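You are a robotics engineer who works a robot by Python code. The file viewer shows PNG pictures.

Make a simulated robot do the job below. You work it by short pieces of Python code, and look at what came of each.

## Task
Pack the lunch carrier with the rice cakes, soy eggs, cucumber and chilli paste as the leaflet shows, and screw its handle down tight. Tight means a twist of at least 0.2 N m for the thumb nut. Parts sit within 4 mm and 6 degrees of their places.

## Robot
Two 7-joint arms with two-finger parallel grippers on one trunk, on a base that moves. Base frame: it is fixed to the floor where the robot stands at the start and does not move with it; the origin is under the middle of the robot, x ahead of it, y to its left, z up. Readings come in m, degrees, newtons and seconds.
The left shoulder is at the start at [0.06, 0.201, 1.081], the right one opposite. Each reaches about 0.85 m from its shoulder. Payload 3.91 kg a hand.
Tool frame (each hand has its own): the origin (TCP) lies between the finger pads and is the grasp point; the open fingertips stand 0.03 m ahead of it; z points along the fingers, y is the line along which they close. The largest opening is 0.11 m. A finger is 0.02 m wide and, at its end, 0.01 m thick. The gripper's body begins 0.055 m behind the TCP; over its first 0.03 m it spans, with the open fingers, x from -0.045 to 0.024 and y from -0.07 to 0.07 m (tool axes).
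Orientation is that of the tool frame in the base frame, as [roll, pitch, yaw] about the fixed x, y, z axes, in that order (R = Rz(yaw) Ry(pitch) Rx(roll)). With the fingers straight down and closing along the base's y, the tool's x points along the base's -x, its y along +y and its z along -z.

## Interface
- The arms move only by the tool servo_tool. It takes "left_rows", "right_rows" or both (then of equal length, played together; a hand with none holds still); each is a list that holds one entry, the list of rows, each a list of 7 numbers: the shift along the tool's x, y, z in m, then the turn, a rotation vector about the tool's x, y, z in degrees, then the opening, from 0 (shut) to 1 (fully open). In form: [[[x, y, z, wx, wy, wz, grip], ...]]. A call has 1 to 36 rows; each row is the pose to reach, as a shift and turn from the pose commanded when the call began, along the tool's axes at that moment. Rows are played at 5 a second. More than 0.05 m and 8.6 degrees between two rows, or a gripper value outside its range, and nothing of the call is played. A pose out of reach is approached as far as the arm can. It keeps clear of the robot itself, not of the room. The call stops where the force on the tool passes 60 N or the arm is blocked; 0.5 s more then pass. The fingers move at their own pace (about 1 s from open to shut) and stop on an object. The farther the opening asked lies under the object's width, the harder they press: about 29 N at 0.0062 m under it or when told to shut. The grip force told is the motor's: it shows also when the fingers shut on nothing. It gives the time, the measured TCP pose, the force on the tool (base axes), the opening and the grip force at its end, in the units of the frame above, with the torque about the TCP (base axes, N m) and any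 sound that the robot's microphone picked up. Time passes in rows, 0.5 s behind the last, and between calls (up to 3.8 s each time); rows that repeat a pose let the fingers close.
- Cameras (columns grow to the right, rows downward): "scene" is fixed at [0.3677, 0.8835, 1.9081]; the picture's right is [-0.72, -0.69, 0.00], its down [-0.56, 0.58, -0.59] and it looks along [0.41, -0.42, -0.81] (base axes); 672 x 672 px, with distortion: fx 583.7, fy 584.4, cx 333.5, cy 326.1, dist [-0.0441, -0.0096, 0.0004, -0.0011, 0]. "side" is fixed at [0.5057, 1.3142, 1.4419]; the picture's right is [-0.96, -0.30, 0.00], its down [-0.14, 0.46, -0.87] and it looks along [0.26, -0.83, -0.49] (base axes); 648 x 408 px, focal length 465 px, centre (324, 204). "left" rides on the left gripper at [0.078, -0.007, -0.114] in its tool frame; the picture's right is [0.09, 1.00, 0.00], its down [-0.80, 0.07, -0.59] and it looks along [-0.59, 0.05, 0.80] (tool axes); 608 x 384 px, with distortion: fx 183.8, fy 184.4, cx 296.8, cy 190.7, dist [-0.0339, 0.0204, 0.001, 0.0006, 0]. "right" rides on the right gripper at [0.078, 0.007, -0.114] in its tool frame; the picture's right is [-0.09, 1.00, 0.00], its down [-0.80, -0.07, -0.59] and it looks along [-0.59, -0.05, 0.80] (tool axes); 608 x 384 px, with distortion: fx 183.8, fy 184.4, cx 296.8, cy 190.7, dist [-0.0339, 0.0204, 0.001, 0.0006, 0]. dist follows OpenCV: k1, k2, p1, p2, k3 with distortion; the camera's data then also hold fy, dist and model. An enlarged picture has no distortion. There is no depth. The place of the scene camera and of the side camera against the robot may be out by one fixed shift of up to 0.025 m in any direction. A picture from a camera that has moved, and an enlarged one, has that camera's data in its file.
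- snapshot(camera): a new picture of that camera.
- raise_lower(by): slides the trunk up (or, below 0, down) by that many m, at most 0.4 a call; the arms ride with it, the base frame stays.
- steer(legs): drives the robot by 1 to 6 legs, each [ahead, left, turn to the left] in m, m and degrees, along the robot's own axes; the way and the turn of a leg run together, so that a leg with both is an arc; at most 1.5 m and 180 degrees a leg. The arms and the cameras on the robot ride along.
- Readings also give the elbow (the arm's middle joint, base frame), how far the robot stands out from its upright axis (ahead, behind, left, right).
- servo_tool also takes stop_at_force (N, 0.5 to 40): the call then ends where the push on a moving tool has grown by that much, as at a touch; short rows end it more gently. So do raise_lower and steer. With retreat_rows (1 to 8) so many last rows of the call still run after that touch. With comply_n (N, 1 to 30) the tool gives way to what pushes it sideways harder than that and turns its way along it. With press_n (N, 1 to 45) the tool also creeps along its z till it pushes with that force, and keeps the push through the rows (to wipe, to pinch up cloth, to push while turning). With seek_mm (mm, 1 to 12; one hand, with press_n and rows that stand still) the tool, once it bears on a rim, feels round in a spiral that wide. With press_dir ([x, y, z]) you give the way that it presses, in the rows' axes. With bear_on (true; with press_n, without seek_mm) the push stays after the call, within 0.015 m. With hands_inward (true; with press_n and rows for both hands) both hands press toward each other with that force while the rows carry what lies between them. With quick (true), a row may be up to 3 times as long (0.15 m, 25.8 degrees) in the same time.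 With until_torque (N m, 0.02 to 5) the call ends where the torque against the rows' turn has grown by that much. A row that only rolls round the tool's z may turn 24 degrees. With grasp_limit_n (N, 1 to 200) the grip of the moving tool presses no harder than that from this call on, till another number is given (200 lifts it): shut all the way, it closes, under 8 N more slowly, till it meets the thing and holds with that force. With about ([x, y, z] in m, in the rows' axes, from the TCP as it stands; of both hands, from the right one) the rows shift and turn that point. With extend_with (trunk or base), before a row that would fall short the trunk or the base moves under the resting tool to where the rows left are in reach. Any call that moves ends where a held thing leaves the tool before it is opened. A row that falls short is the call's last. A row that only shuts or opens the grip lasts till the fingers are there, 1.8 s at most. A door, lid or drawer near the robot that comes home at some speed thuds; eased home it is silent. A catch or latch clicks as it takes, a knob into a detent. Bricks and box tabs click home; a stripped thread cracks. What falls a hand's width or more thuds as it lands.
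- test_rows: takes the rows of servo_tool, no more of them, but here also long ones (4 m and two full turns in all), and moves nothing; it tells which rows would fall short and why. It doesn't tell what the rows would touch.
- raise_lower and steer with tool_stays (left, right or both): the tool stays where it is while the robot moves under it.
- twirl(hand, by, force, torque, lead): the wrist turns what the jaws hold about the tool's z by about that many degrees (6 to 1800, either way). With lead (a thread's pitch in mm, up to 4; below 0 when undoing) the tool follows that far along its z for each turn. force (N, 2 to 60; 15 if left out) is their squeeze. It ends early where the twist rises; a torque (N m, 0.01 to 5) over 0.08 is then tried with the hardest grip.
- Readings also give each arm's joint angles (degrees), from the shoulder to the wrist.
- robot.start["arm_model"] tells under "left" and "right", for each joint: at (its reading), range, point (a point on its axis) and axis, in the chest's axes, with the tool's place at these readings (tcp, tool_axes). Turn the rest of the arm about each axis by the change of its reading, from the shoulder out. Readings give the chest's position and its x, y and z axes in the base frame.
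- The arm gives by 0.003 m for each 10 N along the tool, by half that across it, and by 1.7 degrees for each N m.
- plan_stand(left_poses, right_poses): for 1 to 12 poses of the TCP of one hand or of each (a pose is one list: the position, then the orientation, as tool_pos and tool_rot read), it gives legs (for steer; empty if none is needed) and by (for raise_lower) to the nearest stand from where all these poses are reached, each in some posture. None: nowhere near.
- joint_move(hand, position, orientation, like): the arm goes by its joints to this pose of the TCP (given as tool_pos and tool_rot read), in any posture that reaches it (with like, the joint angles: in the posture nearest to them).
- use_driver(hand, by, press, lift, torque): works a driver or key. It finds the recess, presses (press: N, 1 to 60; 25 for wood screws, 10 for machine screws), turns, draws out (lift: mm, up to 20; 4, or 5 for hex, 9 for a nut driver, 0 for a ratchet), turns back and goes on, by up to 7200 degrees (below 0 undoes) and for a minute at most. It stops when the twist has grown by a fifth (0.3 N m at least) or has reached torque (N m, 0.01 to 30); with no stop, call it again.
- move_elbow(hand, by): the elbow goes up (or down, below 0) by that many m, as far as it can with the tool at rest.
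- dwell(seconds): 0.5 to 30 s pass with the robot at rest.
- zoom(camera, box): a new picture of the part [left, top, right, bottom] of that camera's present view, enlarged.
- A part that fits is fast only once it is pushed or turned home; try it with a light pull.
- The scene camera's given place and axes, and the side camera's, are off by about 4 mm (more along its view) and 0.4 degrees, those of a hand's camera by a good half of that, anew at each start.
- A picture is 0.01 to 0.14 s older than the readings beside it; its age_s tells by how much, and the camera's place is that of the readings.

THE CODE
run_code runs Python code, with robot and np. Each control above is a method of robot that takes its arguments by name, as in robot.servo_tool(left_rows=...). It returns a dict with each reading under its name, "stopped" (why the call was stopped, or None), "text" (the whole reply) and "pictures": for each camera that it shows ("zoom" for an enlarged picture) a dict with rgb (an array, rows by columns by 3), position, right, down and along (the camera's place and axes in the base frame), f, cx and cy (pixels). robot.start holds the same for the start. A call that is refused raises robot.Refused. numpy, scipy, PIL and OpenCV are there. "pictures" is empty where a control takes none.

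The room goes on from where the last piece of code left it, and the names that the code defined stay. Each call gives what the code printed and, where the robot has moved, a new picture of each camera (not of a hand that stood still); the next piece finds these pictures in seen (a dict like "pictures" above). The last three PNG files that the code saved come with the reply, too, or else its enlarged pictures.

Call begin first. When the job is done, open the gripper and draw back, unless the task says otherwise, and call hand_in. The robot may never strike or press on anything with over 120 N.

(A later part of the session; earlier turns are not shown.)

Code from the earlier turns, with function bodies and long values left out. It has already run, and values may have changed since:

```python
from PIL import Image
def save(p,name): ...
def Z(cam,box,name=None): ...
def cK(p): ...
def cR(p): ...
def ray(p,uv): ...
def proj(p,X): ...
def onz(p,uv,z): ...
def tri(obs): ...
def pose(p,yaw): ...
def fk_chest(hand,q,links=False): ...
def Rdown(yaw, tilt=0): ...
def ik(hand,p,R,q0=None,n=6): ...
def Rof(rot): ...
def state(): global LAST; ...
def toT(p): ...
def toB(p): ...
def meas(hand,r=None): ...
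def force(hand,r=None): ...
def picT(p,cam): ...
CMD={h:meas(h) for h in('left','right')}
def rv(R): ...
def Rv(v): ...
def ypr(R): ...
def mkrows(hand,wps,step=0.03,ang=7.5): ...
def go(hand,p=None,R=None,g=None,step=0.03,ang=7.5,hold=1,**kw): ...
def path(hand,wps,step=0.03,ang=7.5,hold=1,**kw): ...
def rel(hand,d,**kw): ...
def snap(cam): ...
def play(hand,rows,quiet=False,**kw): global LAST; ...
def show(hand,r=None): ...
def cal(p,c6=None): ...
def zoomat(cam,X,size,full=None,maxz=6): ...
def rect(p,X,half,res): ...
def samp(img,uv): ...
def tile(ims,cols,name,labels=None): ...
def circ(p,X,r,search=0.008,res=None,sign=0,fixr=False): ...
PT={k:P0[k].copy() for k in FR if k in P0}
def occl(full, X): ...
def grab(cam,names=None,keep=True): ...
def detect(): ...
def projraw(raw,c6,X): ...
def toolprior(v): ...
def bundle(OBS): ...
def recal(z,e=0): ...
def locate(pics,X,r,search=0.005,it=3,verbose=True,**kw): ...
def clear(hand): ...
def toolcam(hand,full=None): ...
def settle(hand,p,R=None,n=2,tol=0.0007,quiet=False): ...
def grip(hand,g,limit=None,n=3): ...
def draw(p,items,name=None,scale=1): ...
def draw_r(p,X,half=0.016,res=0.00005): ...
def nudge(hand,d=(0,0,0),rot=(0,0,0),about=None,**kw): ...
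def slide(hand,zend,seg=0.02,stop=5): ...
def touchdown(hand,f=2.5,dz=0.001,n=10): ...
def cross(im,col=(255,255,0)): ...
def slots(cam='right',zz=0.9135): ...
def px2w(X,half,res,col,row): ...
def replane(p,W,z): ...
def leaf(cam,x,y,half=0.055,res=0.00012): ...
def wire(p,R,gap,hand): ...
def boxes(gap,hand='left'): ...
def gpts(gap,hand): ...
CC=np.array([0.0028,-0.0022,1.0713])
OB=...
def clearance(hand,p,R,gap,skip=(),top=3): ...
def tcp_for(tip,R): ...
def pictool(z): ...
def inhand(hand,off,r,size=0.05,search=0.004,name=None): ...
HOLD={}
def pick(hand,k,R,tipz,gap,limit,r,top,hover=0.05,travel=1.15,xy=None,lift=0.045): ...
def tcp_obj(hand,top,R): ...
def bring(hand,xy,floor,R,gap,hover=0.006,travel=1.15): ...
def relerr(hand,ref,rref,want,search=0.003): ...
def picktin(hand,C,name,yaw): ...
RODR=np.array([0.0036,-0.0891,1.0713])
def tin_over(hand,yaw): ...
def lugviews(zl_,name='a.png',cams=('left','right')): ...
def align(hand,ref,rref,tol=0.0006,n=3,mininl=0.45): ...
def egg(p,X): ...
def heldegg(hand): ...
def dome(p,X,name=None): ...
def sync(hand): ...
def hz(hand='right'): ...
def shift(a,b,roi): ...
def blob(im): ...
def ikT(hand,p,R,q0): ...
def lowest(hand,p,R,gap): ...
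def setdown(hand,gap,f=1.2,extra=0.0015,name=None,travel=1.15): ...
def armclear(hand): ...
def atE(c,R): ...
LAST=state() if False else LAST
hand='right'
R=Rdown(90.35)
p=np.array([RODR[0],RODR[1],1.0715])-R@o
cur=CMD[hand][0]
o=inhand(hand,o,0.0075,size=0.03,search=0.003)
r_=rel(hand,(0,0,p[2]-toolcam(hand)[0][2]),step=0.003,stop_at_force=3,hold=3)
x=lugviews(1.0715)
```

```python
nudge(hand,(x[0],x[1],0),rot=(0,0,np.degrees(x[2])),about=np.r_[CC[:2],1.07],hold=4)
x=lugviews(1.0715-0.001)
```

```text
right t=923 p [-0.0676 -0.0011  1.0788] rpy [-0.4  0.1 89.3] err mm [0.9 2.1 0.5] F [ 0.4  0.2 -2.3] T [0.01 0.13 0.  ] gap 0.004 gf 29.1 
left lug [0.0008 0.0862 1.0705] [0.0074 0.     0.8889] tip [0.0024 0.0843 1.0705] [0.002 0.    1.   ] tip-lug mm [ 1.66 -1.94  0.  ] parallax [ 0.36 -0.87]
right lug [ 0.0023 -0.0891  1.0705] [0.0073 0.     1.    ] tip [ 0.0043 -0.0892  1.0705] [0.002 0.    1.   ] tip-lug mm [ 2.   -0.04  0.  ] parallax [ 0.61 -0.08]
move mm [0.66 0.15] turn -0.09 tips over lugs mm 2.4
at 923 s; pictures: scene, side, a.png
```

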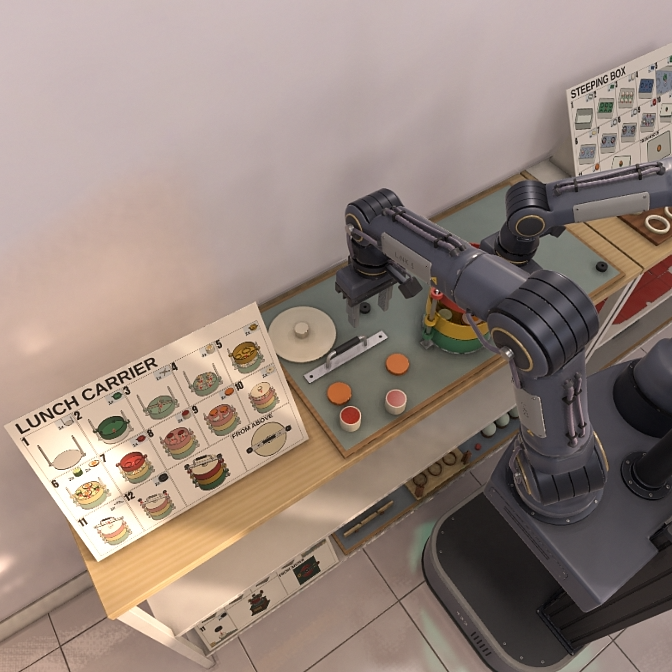

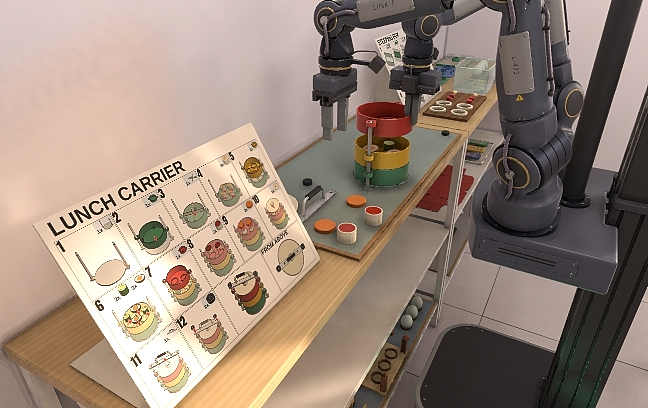

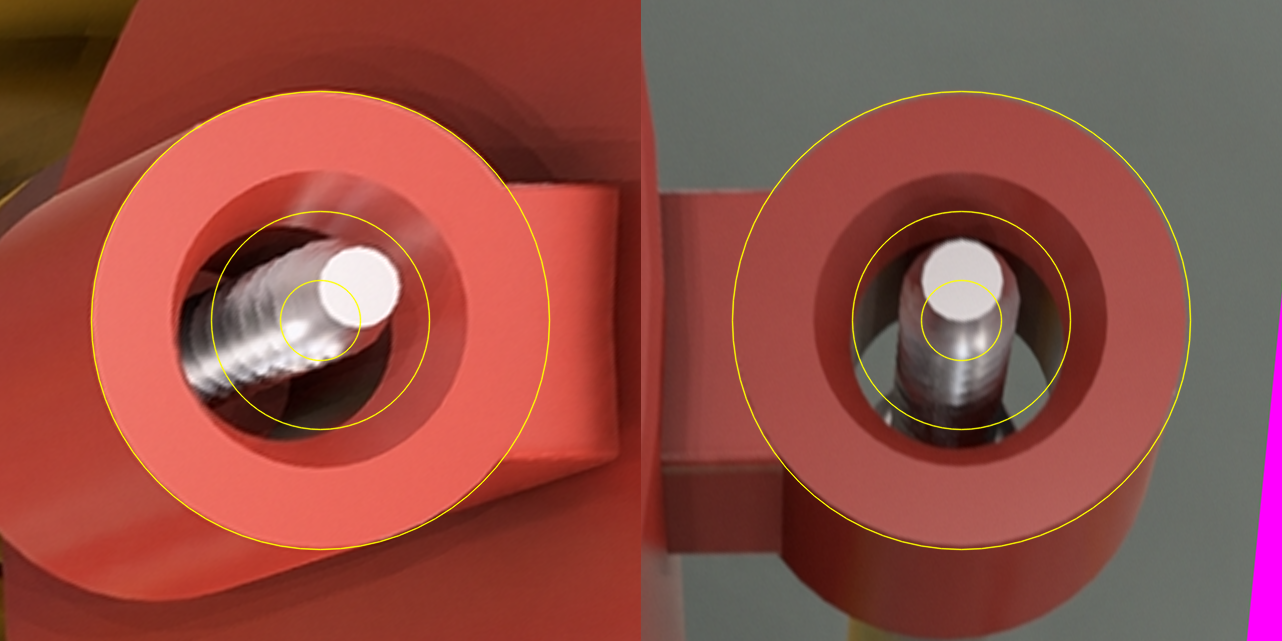

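```python
r_=rel(hand,(0.0006,0.0001,-0.004),step=0.002,stop_at_force=4,hold=2)
r_=rel(hand,(0,0,-0.012),step=0.003,stop_at_force=4,hold=3)
if not r_['stopped']:
    r_=slide(hand,1.044)
    print(toolcam(hand)[0])
    save(zoomat('side',(CC[0],CC[1],1.0),0.16),'a.png')
```

```text
right t=924 p [-0.0664 -0.0003  1.0758] rpy [-0.4  0.1 89.3] err mm [1.5 2.8 1.5] F [-0.4 -1.3 -1.8] T [-0.03  0.14  0.  ] gap 0.004 gf 29.1 
right t=926 p [-0.0667 -0.0015  1.0635] rpy [-0.4  0.1 89.3] err mm [1.2 1.7 1.2] F [ 0.4 -0.5 -2.6] T [-0.02  0.13  0.02] gap 0.004 gf 29.3 
right t=927 p [-0.0669 -0.0024  1.0458] rpy [-0.4  0.1 89.3] err mm [1.  0.7 3.1] F [ 0.   0.  -1.6] T [0.02 0.12 0.02] gap 0.004 gf 28.5 
[-0.067  -0.0019  1.0447]
at 927 s; pictures: scene, right, side, a.png
```

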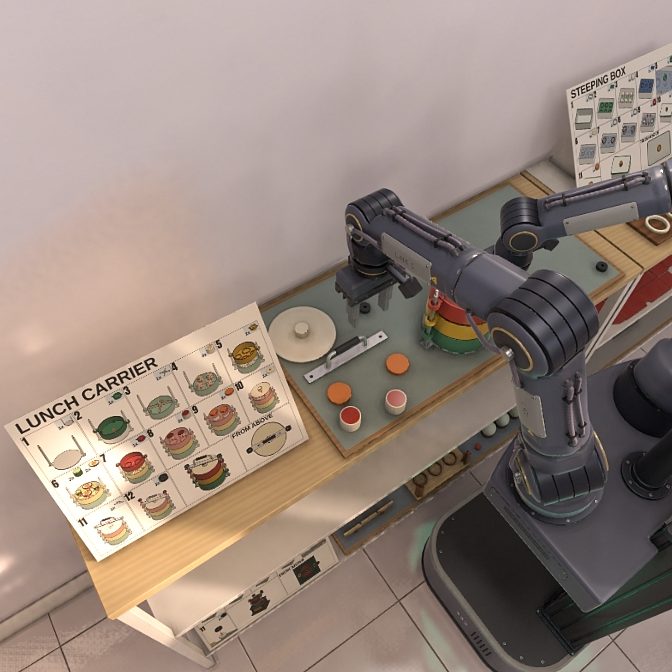

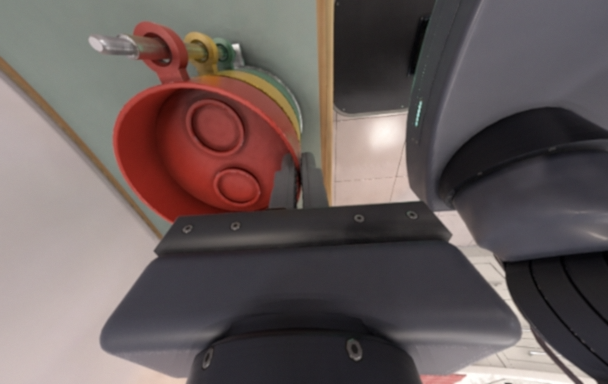

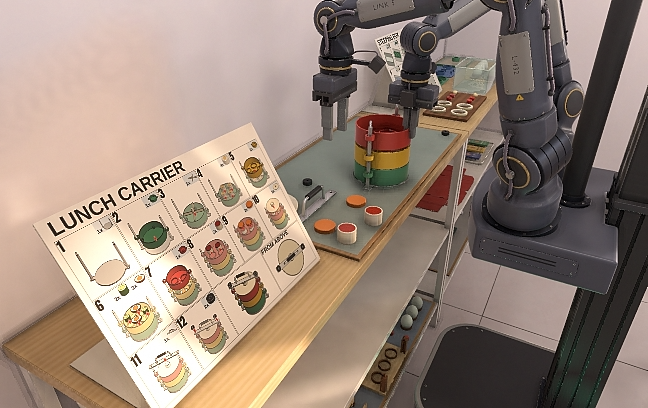

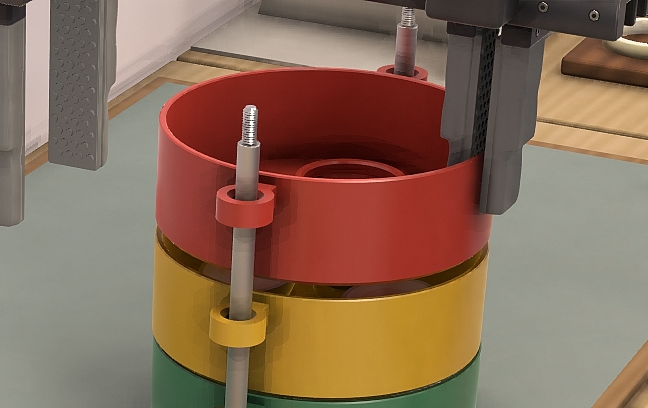

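```python
touchdown(hand,f=3,n=10)
print(toolcam(hand)[0])
save(zoomat('side',(CC[0],CC[1],1.0),0.16),'a.png')
```

```text
touchdown after 7 steps; F0 -1.7
right t=934 p [-0.0657 -0.0005  1.0385] rpy [-0.4  0.  89.1] err mm [2.3 2.6 2.8] F [-0.9  0.6  1.6] T [-0.04  0.14 -0.03] gap 0.004 gf 29.2 
[-0.0659 -0.0007  1.0392]
at 934 s; pictures: scene, right, side, a.png
```

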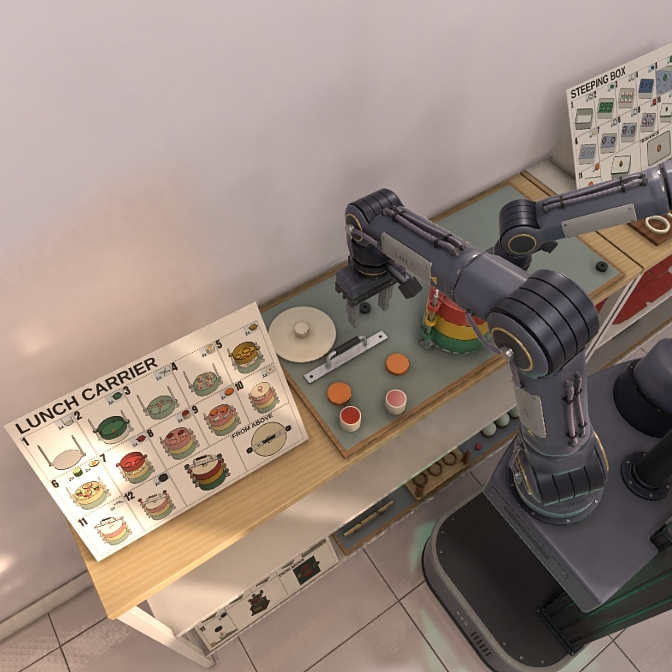

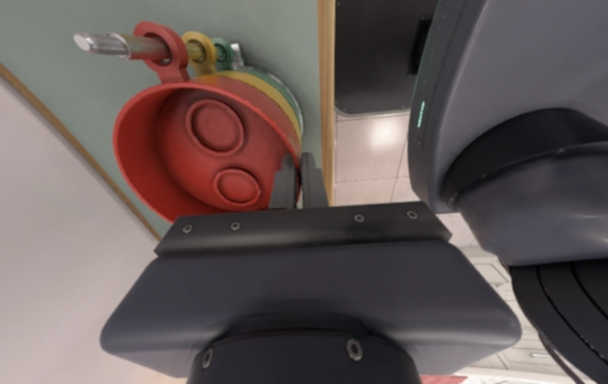

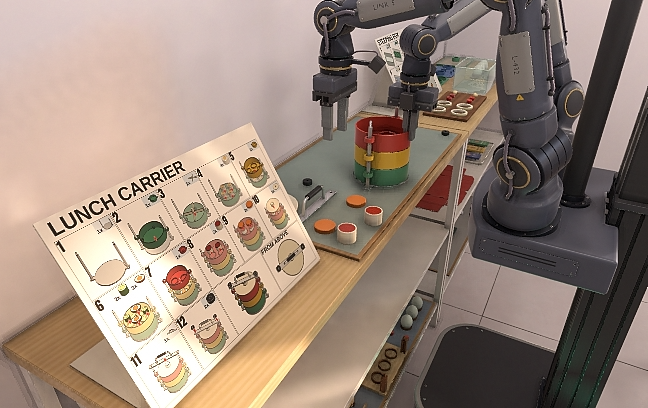

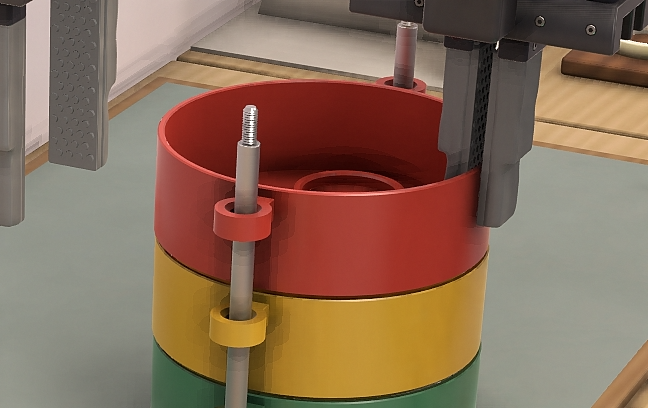

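```python
grip(hand,0.022/0.11,n=4)
r_=rel(hand,(0,0,0.045),step=0.005,stop_at_force=3,hold=2);assert not r_['stopped']
r_=go(hand,(CMD[hand][0][0],CMD[hand][0][1],1.16),step=0.015,hold=1,quiet=True)
r_=go(hand,(0.02,-0.12,1.17),Rdown(0),step=0.025,hold=2);sync('right')
for k in('red','redL','redR','cu1','cu2','e1'): OB.pop(k,None)
pl=cal(snap('left'));pr=cal(snap('right'))
X=np.array([CC[0],CC[1],1.0333])
zl=zoomat('left',X,0.17,pl);zr=zoomat('right',X,0.17,pr)
R3=locate([zl,zr],X,0.072,search=0.003,res=0.0003)
Image.fromarray(cross(rect(zr,R3,0.1,0.0003))).save('a.png')
Image.fromarray(cross(rect(zl,R3,0.1,0.0003))).save('b.png')
```

```text
right t=936 p [-0.0665 -0.0002  1.0375] rpy [-0.3  0.1 89.2] err mm [1.5 2.9 1.8] F [0.5 0.3 0.4] T [ 0.03  0.01 -0.01] gap 0.0223 gf 0.0 
right t=938 p [-0.0665 -0.0003  1.0821] rpy [-0.3  0.  89.2] err mm [1.4 2.8 1.4] F [0.3 0.2 0.2] T [0.   0.   0.01] gap 0.0223 gf 0.1 
right t=943 p [ 0.0218 -0.1192  1.1716] rpy [-0.2 -0.1  0.1] err mm [1.8 0.8 1.6] F [-0.8 -0.3  0.3] T [-0.    0.01 -0.01] gap 0.0223 gf 0.0 
[ 0.003  -0.0012  1.0332] miss mm [0.16 0.16] r [72.08 72.01] inl [0.62 0.87]
at 943 s; pictures: scene, right, side, a.png, b.png
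```

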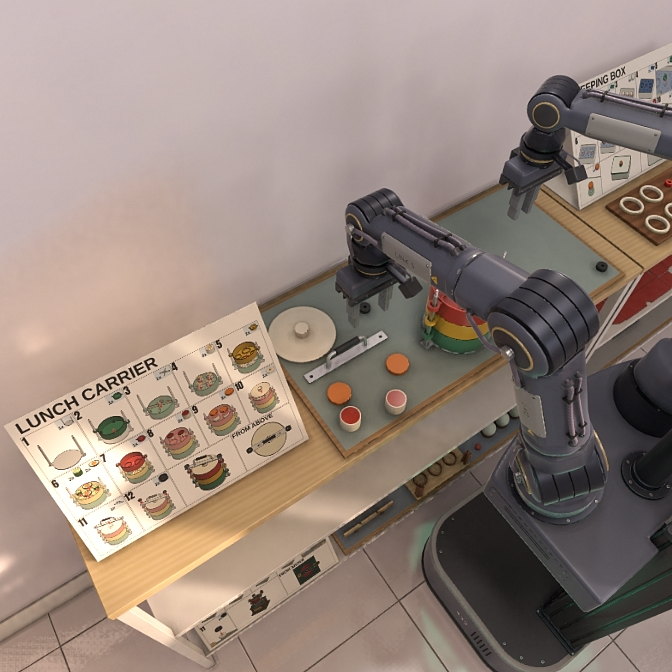

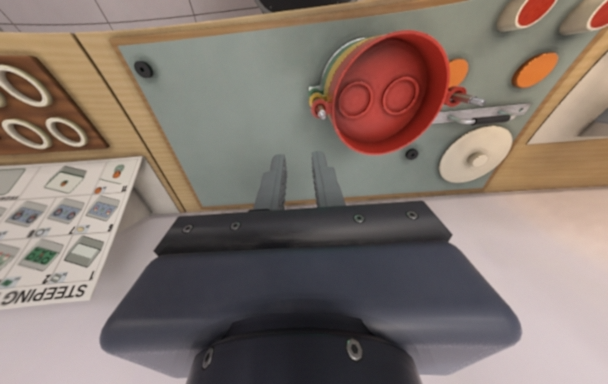

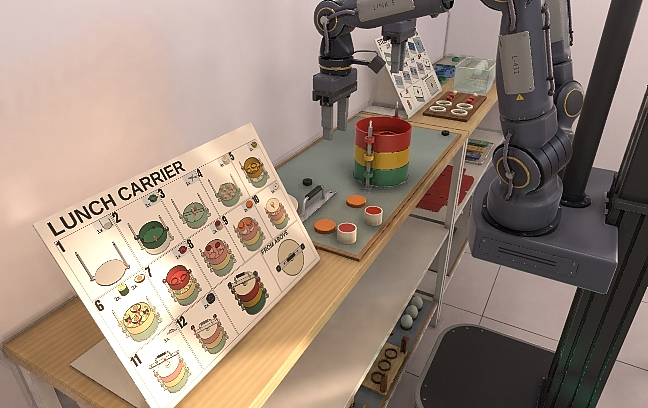

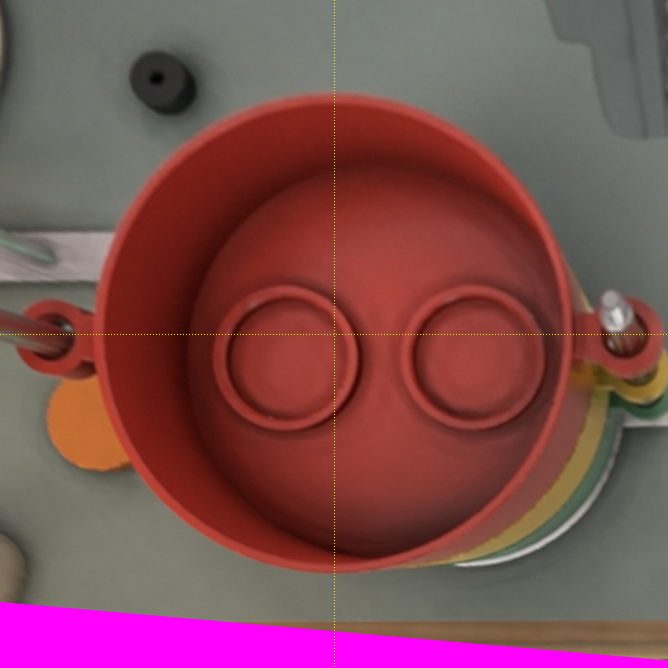

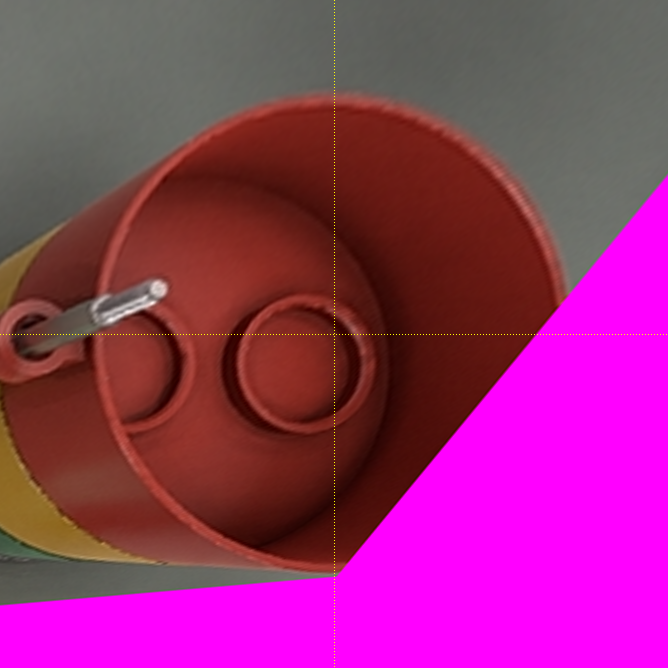

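```python
OB['stack']=(R3[0],R3[1],0.069,0.072,1.0335)
r_=go('left',(0.02,0.13,1.17),Rdown(0),step=0.02,hold=2);sync('left')
pl=cal(snap('left'));pr=cal(snap('right'))
RING=[]
ims=[]
for s in(1,-1):
    X=np.array([R3[0]-s*0.0002,R3[1]+s*0.032,0.997])
    zl=zoomat('left',X,0.07,pl);zr=zoomat('right',X,0.07,pr)
    a=locate([zl,zr],X,0.0245,search=0.003,res=0.0002);b=locate([zl,zr],X,0.0213,search=0.002,res=0.0002)
    RING.append((a+b)/2)
    ims+=[cross(rect(z,X,0.032,0.0002)) for z in(zl,zr)]
tile(ims,2,'a.png')
for k in('cup1','cup2'):
    X=PT[k];z=zoomat('left',X,0.06,pl);print(k,PT[k],circ(z,X,0.018,0.004))
save(zoomat('side',(-0.04,0.25,0.9),0.16),'b.png')
```

```text
left t=944 p [0.0219 0.1275 1.1706] rpy [0.3 0.1 0.2] err mm [ 1.9 -2.5  0.6] F [ 0.4 -0.6 -0.1] T [-0.02 -0.04  0.01] gap 0.054 gf 0.0 
[0.0025 0.0299 0.9996] miss mm [0.11 0.11] r [24.24 24.35] inl [1. 1.]
[0.0025 0.03   0.9978] miss mm [0.18 0.18] r [21.19 21.05] inl [0.72 0.94]
[ 0.0028 -0.0336  0.9993] miss mm [0.08 0.08] r [24.27 24.37] inl [1. 1.]
[ 0.0029 -0.0338  0.9974] miss mm [0.02 0.02] r [21.11 21.19] inl [0.89 0.87]
cup1 [-0.0551  0.3169  0.9185] (array([-0.056 ,  0.3162,  0.9185]), np.float64(0.01791234149835466), np.float64(2.0411098993478726e-05), np.float64(1.0))
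cup2 [-0.0746  0.2234  0.9186] (array([-0.0753,  0.2227,  0.9186]), np.float64(0.017908248615201926), np.float64(2.2292301647656268e-05), np.float64(1.0))
at 945 s; pictures: scene, left, side, a.png, b.png
```

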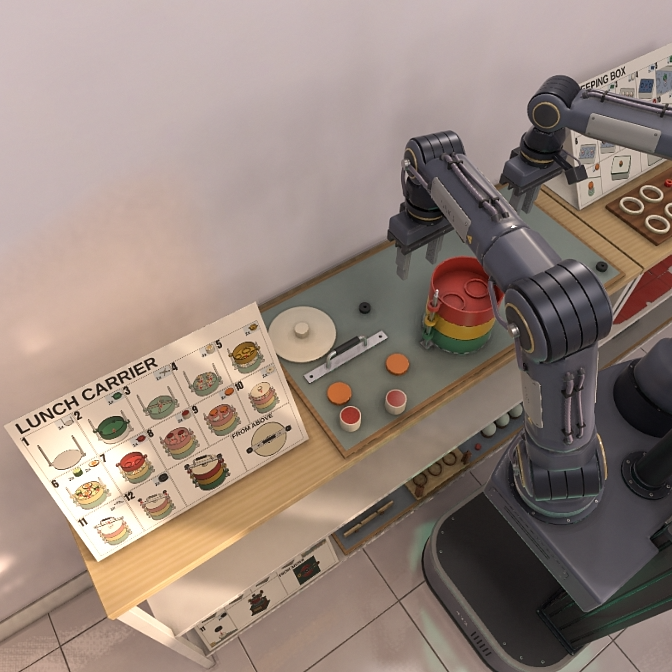

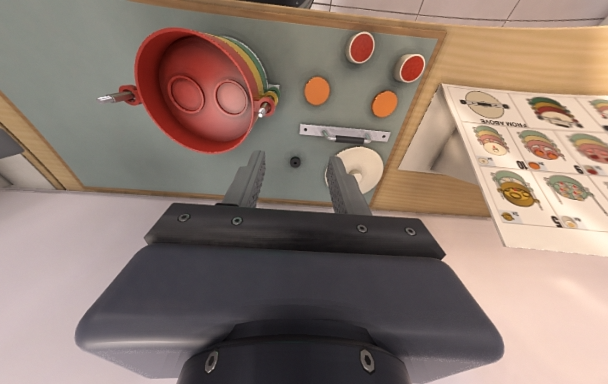

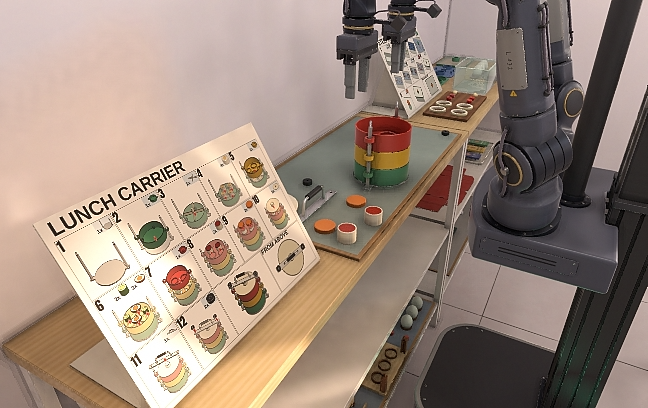

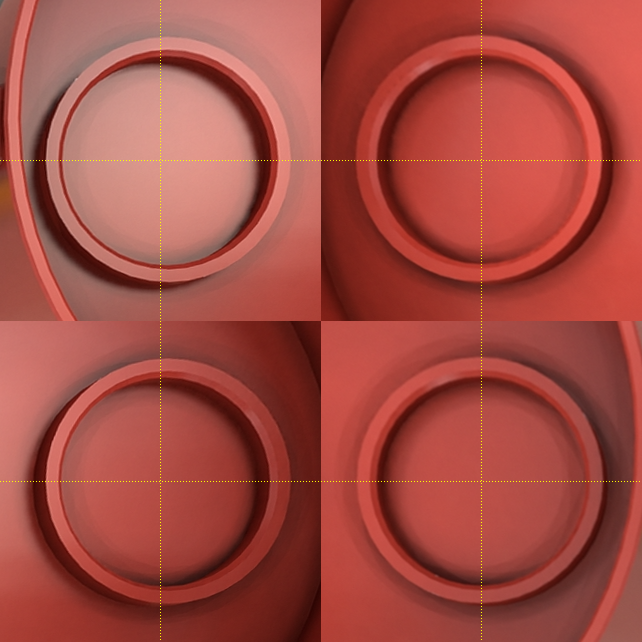

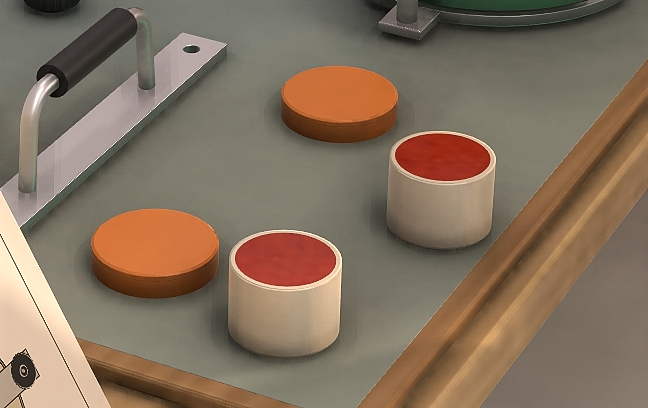

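```python
RINGL=np.array([0.0025,0.0301,0.9993]);RINGR=np.array([0.0028,-0.0337,0.9993]);FLOOR3=0.9912
PT['cup1']=np.array([-0.0556,0.3165,0.9186]);PT['cup2']=np.array([-0.0750,0.2230,0.9186])
pick('left','cup2',Rdown(-90),0.902,0.058,12,0.018,0.9186,hover=0.045,travel=1.15,lift=0.04)
```

```text
clear [(33.9, 'cap2', 'tip+'), (56.6, 'cap1', 'tip+'), (64.4, 'cup1', 'tip+')]
seen off mm [-0.6  0.8] 1.0
settled [-0.074   0.2215  0.9314] [ -0.15   0.43 -89.91] off mm [ 1.  -1.5 -0.6]
left t=957 p [-0.0738  0.2214  0.9311] rpy [  0.1   0.1 -89.9] err mm [-0.2 -2.2 -2.2] F [ 1.4 -0.5  2.5] T [ 0.01 -0.06  0.03] gap 0.0389 gf 10.3 
in hand mm [ 2.  -0.9 13. ] expected [ 1.3 -1.1 13. ] r 17.8 inl 0.9
left t=959 p [-0.0739  0.2233  0.9719] rpy [  0.    0.1 -89.9] err mm [-0.3 -0.3 -1.4] F [ 0.1  0.3 -0.9] T [-0.01 -0.01 -0.01] gap 0.0389 gf 10.1 
in hand mm [ 2.  -0.9 13. ] expected [ 1.3 -1.1 13. ] r 17.79 inl 0.89
at 959 s; pictures: scene, left, side, a.png
```

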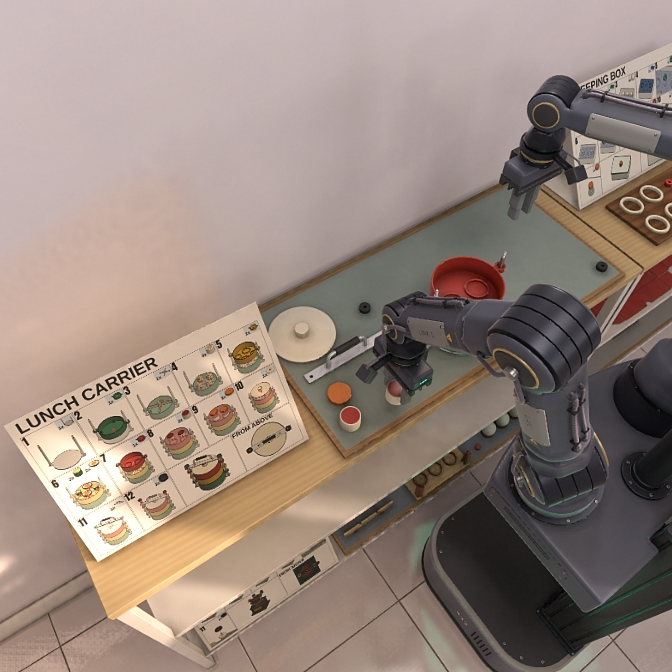

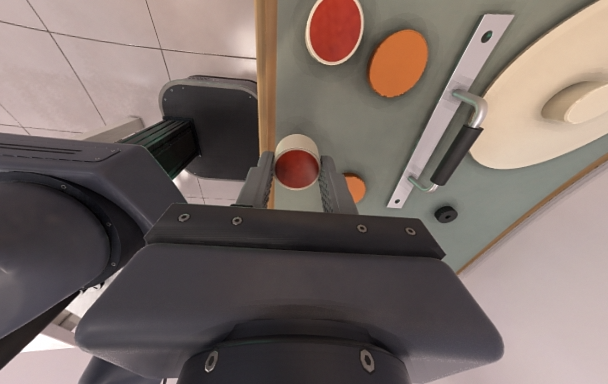

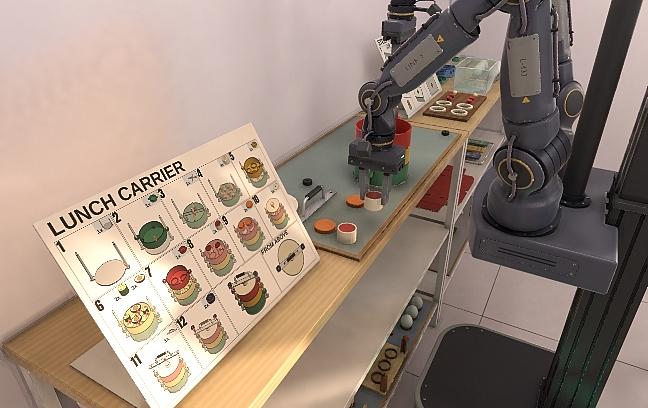

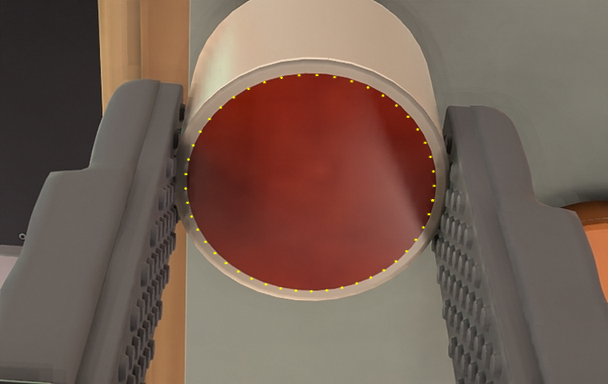

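```python
r_=go('right',(0.02,-0.25,1.15),Rdown(0),step=0.025,hold=1)
rel('left',(0,0,1.15-CMD['left'][0][2]),step=0.014,quiet=True)
r_=go('left',tcp_obj('left',np.array([RINGR[0],RINGR[1],1.1]),Rdown(-90))*[1,1,0]+[0,0,1.15],step=0.014,hold=2)
bring('left',RINGR[:2],FLOOR3,Rdown(-90),0.054,hover=0.013)
d,z,a=relerr('left',RINGL,0.0243,HOLD['left']['top'])
draw(z,[(a[0],a[1])],'c.png')
```

```text
right t=960 p [ 0.0186 -0.2493  1.1495] rpy [-0.1 -0.1  0.2] err mm [-1.4  0.7 -0.5] F [ 0.5  0.  -0.2] T [-0.01  0.01  0.01] gap 0.0223 gf 0.1 
left t=969 p [ 0.0038 -0.0367  1.1499] rpy [  0.    0.1 -89.9] err mm [ 0.7 -1.  -0.1] F [-0.4 -0.6 -0.7] T [ 0.01  0.02 -0.01] gap 0.0389 gf 10.4 
clear (6.7, 'stack', 'fin+')
settled [ 0.0035 -0.0349  1.0462] [  0.03  -0.24 -90.12] off mm [ 0.4  0.8 -0.6]
in hand mm [ 2.  -0.9 13. ] expected [ 2.  -0.9 13. ] r 17.83 inl 0.87
ref seen off [0.6 0.6] r 23.96 inl 1.0 error mm [-0.6  0.7] height over place 11.9
at 978 s; pictures: scene, right, left, side, a.png, b.png, c.png
```

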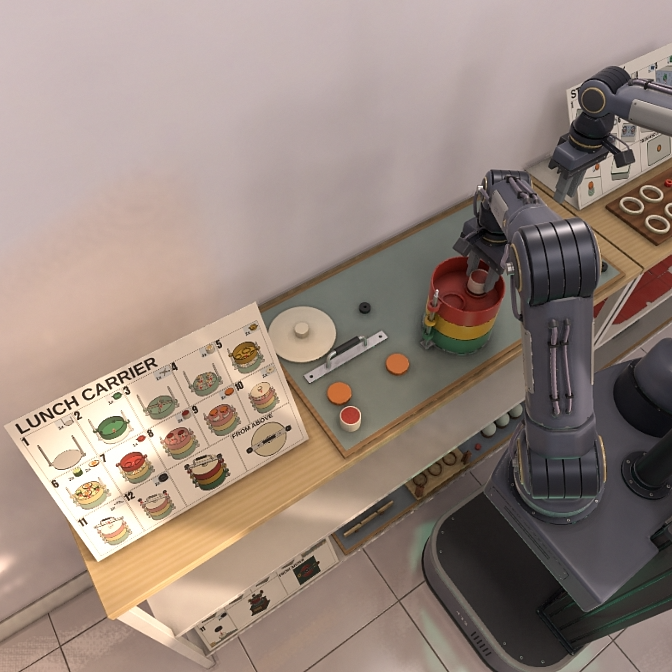

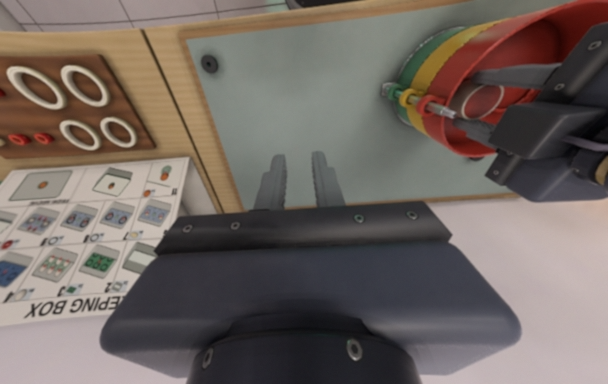

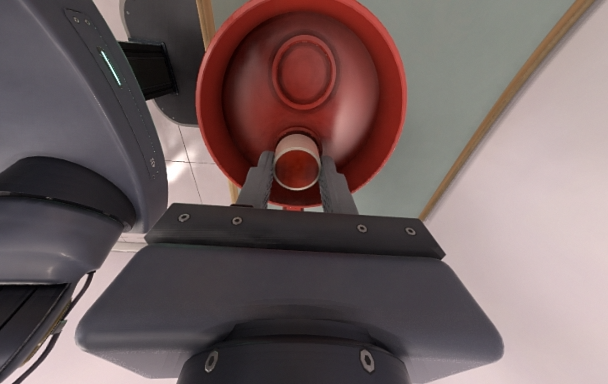

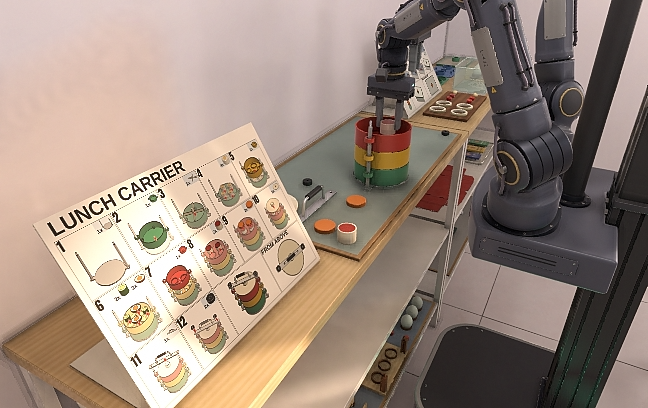

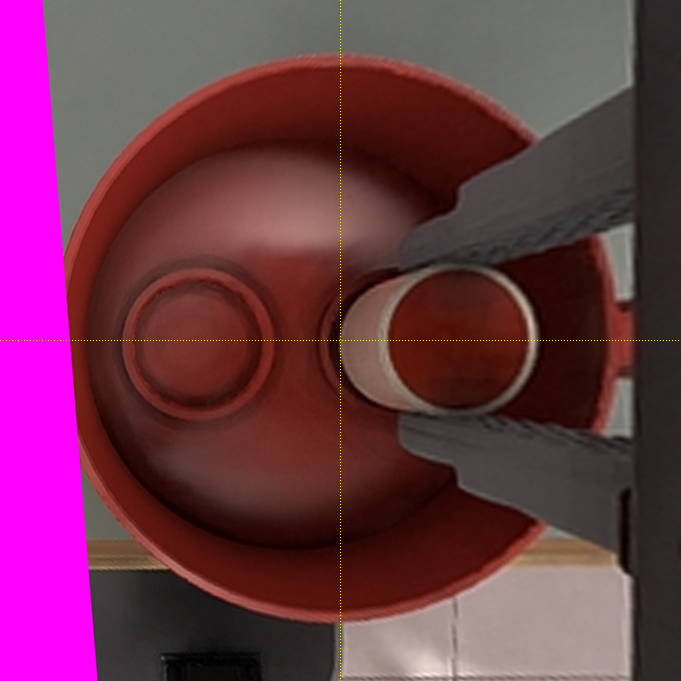

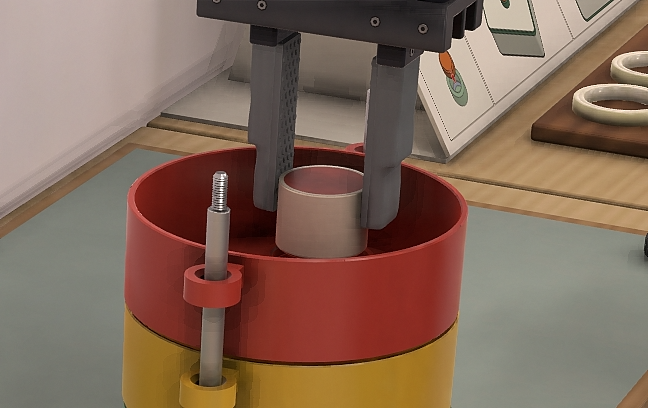

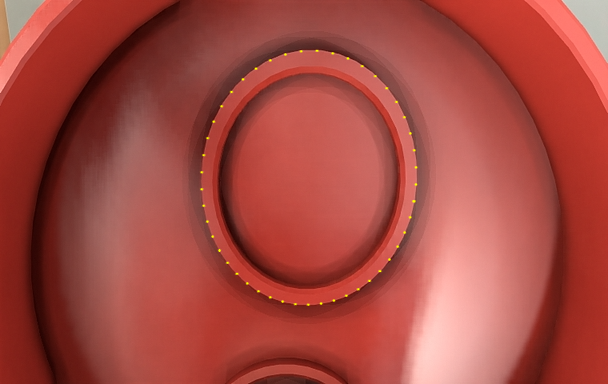

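```python
rel('left',(0.0005,-0.0005,-0.002),hold=3,quiet=True)
d,z,a=relerr('left',RINGL,0.0243,HOLD['left']['top'])
if np.abs(d).max()<0.001:
    r_=rel('left',(0,0,-0.006),step=0.002,stop_at_force=2.5,hold=3)
    if not r_['stopped']:
        d,z,a=relerr('left',RINGL,0.0243,HOLD['left']['top'])
        setdown('left',0.052,f=1.8,extra=0.003)
```

```text
ref seen off [1.  0.1] r 24.12 inl 1.0 error mm [-0.3 -0.5] height over place 11.3
left t=980 p [ 0.0052 -0.0352  1.0394] rpy [  0.   -0.2 -90.1] err mm [ 1.2  0.3 -0.6] F [-0.4  0.2 -1.1] T [ 0.01 -0.03  0.  ] gap 0.0389 gf 9.9 
ref seen off [ 1.4 -0.2] r 24.05 inl 1.0 error mm [0.3 0.4] height over place 5.6
left t=982 p [ 0.0057 -0.035   1.0345] rpy [  0.   -0.2 -90.1] err mm [0. 0. 0.] F [ 0.1 -0.1 -1.6] T [ 0.02 -0.04  0.03] gap 0.0389 gf 10.2 STOP stopped in row 5 (left hand): the force on the tool changed by as much as was asked; the commanded pose now lies on the row's line, as far along as the tool got
   > stopped in row 5 (left hand): the force on the tool changed by as much as was asked; the commanded pose now lies on the row's line, as far along as the tool got
  dz 1.5 F -0.9;  dz 1.4 F 1.4;  dz 1.3 F 2.8;
left t=985 p [ 0.0056 -0.0354  1.0343] rpy [  0.   -0.2 -90.1] err mm [-0.1 -0.4  1.2] F [-0.6 -0.6  2.1] T [0.   0.03 0.01] gap 0.0389 gf 10.1 
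left t=986 p [ 0.0046 -0.0353  1.034 ] rpy [  0.   -0.1 -90.1] err mm [-1.1 -0.3  0.9] F [-0.2  0.2 -0.5] T [ 0.02 -0.01 -0.01] gap 0.0528 gf 0.1 
left t=989 p [ 0.0037 -0.0348  1.075 ] rpy [  0.   -0.1 -90.2] err mm [-2.   0.2  1.9] F [-0.7  0.1  0.6] T [-0.    0.02  0.02] gap 0.0528 gf 0.0 
placed off mm [1.  0.7] r 17.81 inl 1.0
at 992 s; pictures: scene, left, side, a.png
```

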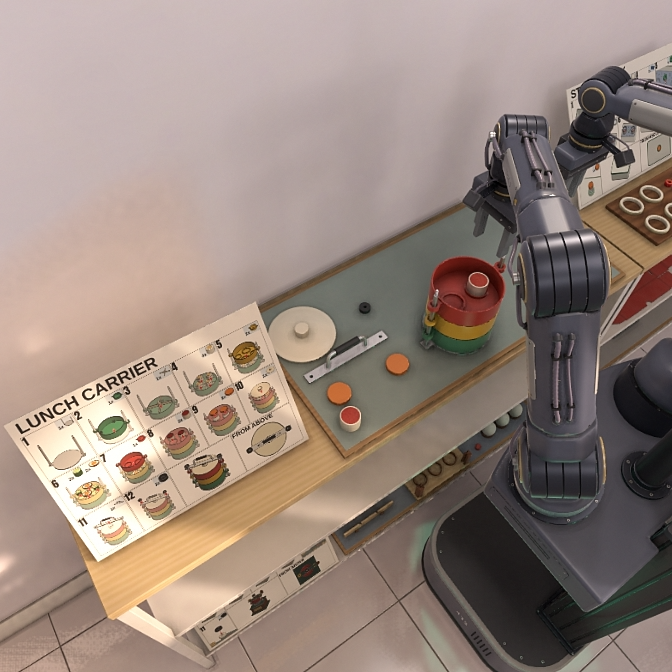

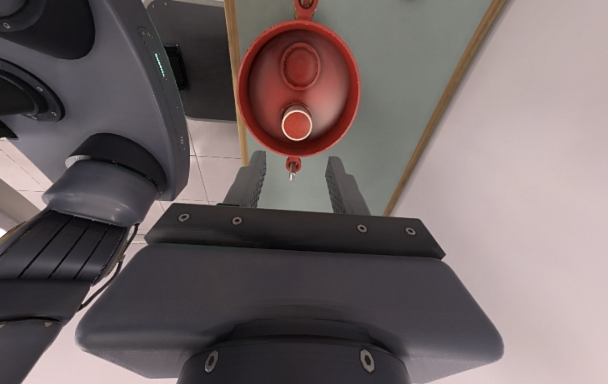

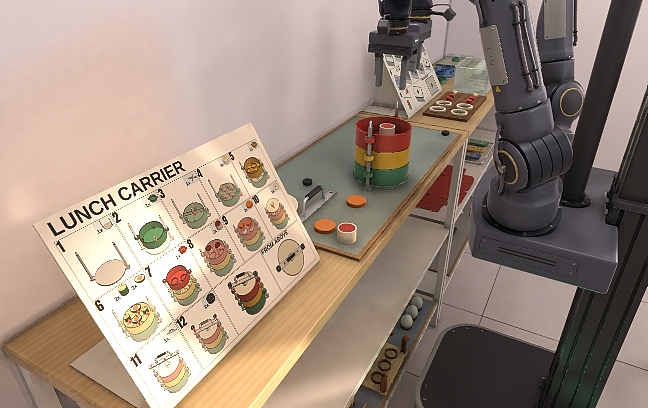

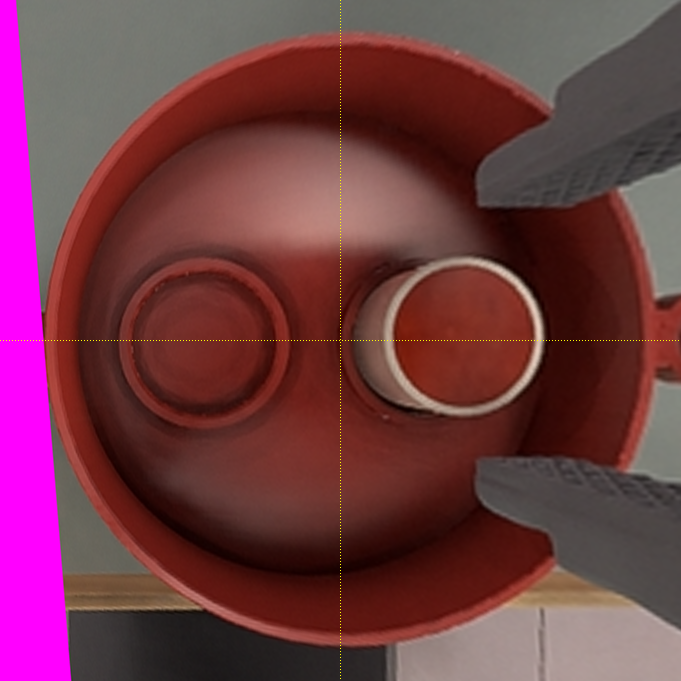

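```python
CUPR=HOLD['left']['seen'].copy();OB['cupR']=(RINGR[0],RINGR[1],0,0.02,1.0215)
sync('left')
for y in(0,-10,-20,-30): print(y,clearance('left',tcp_for((*PT['cup1'][:2],0.902),Rdown(y)),Rdown(y),0.054,skip=('cup1',)))
pick('left','cup1',Rdown(-10),0.902,0.054,12,0.018,0.9186,hover=0.045,travel=1.15,lift=0.04)
print(clear('left'))
```

```text
0 [(24.5, 'leaflet', 'rail'), (29.5, 'cap1', 'tip-'), (94.1, 'grip9', 'box')]
-10 [(21.2, 'leaflet', 'rail'), (34.5, 'cap1', 'tip-'), (96.6, 'grip9', 'box')]
-20 [(19.5, 'leaflet', 'rail'), (33.1, 'cap1', 'tip+'), (96.9, 'grip9', 'box')]
-30 [(15.2, 'leaflet', 'cam'), (28.1, 'cap1', 'tip+'), (94.5, 'grip9', 'box')]
clear [(21.2, 'leaflet', 'rail'), (34.5, 'cap1', 'tip-'), (96.6, 'grip9', 'box')]
seen off mm [0.8 0. ] 1.0
settled [-0.0562  0.3163  0.9323] [  0.    -0.04 -10.11] off mm [-0.6 -0.2  0.3]
left t=1005 p [-0.0559  0.3158  0.9331] rpy [  0.    0.3 -10. ] err mm [ 0.2 -2.3  1.8] F [-1.6  0.8  2.1] T [0.   0.03 0.02] gap 0.0388 gf 10.0 
in hand mm [-0.7 -1.  13.7] expected [-0.3  0.8 13.7] r 17.81 inl 0.96
left t=1006 p [-0.058   0.3155  0.9721] rpy [  0.    0.2 -10.1] err mm [-2.  -2.6  0.8] F [-0.4 -0.1 -0.5] T [ 0.01  0.02 -0.02] gap 0.0388 gf 10.0 
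in hand mm [-0.7 -1.  13.7] expected [-0.3  0.8 13.7] r 17.81 inl 0.92
(array([-0.2747,  0.2484,  1.3927]), array([-0.0587,  0.3171,  1.1782]), array([-0.0588,  0.3173,  0.9732]))
at 1006 s; pictures: scene, left, side, a.png
```

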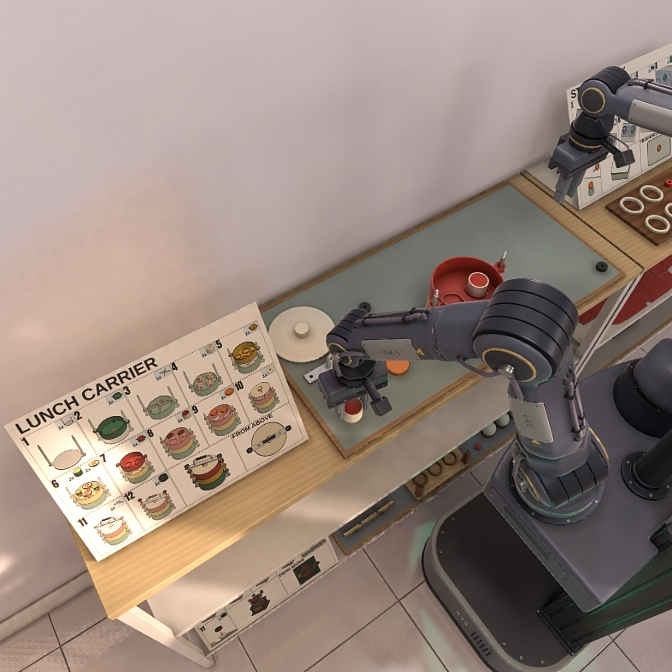

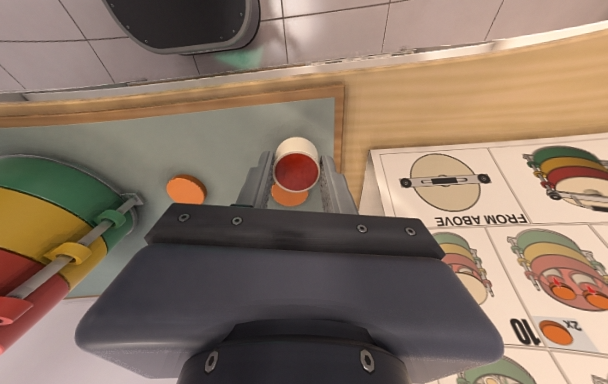

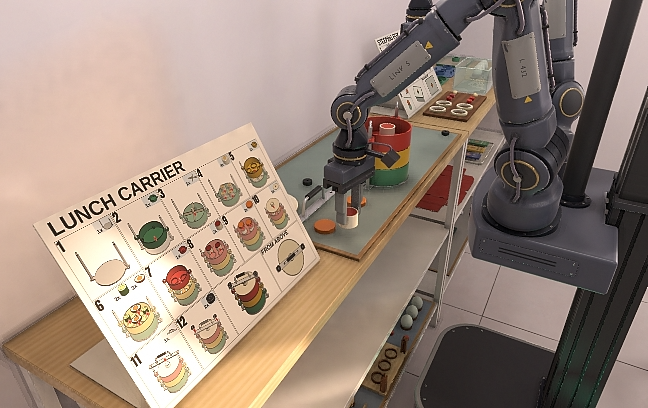

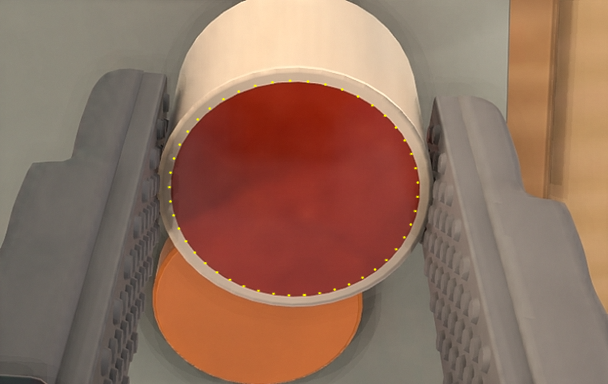

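```python
r_=path('left',[((-0.05,0.26,1.06),None),((-0.04,0.24,1.15),None)],step=0.014,quiet=True)
pp=tcp_obj('left',np.array([RINGL[0],RINGL[1],1.1]),Rdown(-90))
r_=go('left',(pp[0],pp[1],1.15),Rdown(-90),step=0.014,ang=5,hold=2)
bring('left',RINGL[:2],FLOOR3,Rdown(-90),0.054,hover=0.013)
want=np.array([R3[0]-0.0002,R3[1]+0.032,HOLD['left']['top'][2]])
d,z,a=relerr('left',R3,0.072,want)
d,z,a=relerr('left',RINGL,0.0243,HOLD['left']['top'])
draw(z,[(a[0],a[1])],'c.png')
```

```text
left t=1014 p [0.0022 0.0289 1.1514] rpy [  0.1  -0.3 -89.9] err mm [-0.6 -1.9  1.4] F [-0.7 -0.1 -0.2] T [-0.05  0.02  0.  ] gap 0.0388 gf 9.9 
clear (8.4, 'stack', 'fin-')
settled [0.003  0.0314 1.0477] [ -0.19   0.39 -89.76] off mm [0.2 0.6 0.2]
in hand mm [-1.  -0.9 13.7] expected [-0.7 -1.  13.7] r 17.77 inl 0.89
ref seen off [ 0.  -2.6] r 71.22 inl 0.57 error mm [-0.1  2.7] height over place 13.3
ref seen off [ 2.1 -1.9] r 24.36 inl 0.42 error mm [-1.9  2.7] height over place 13.3
at 1024 s; pictures: scene, left, side, a.png, b.png, c.png
```

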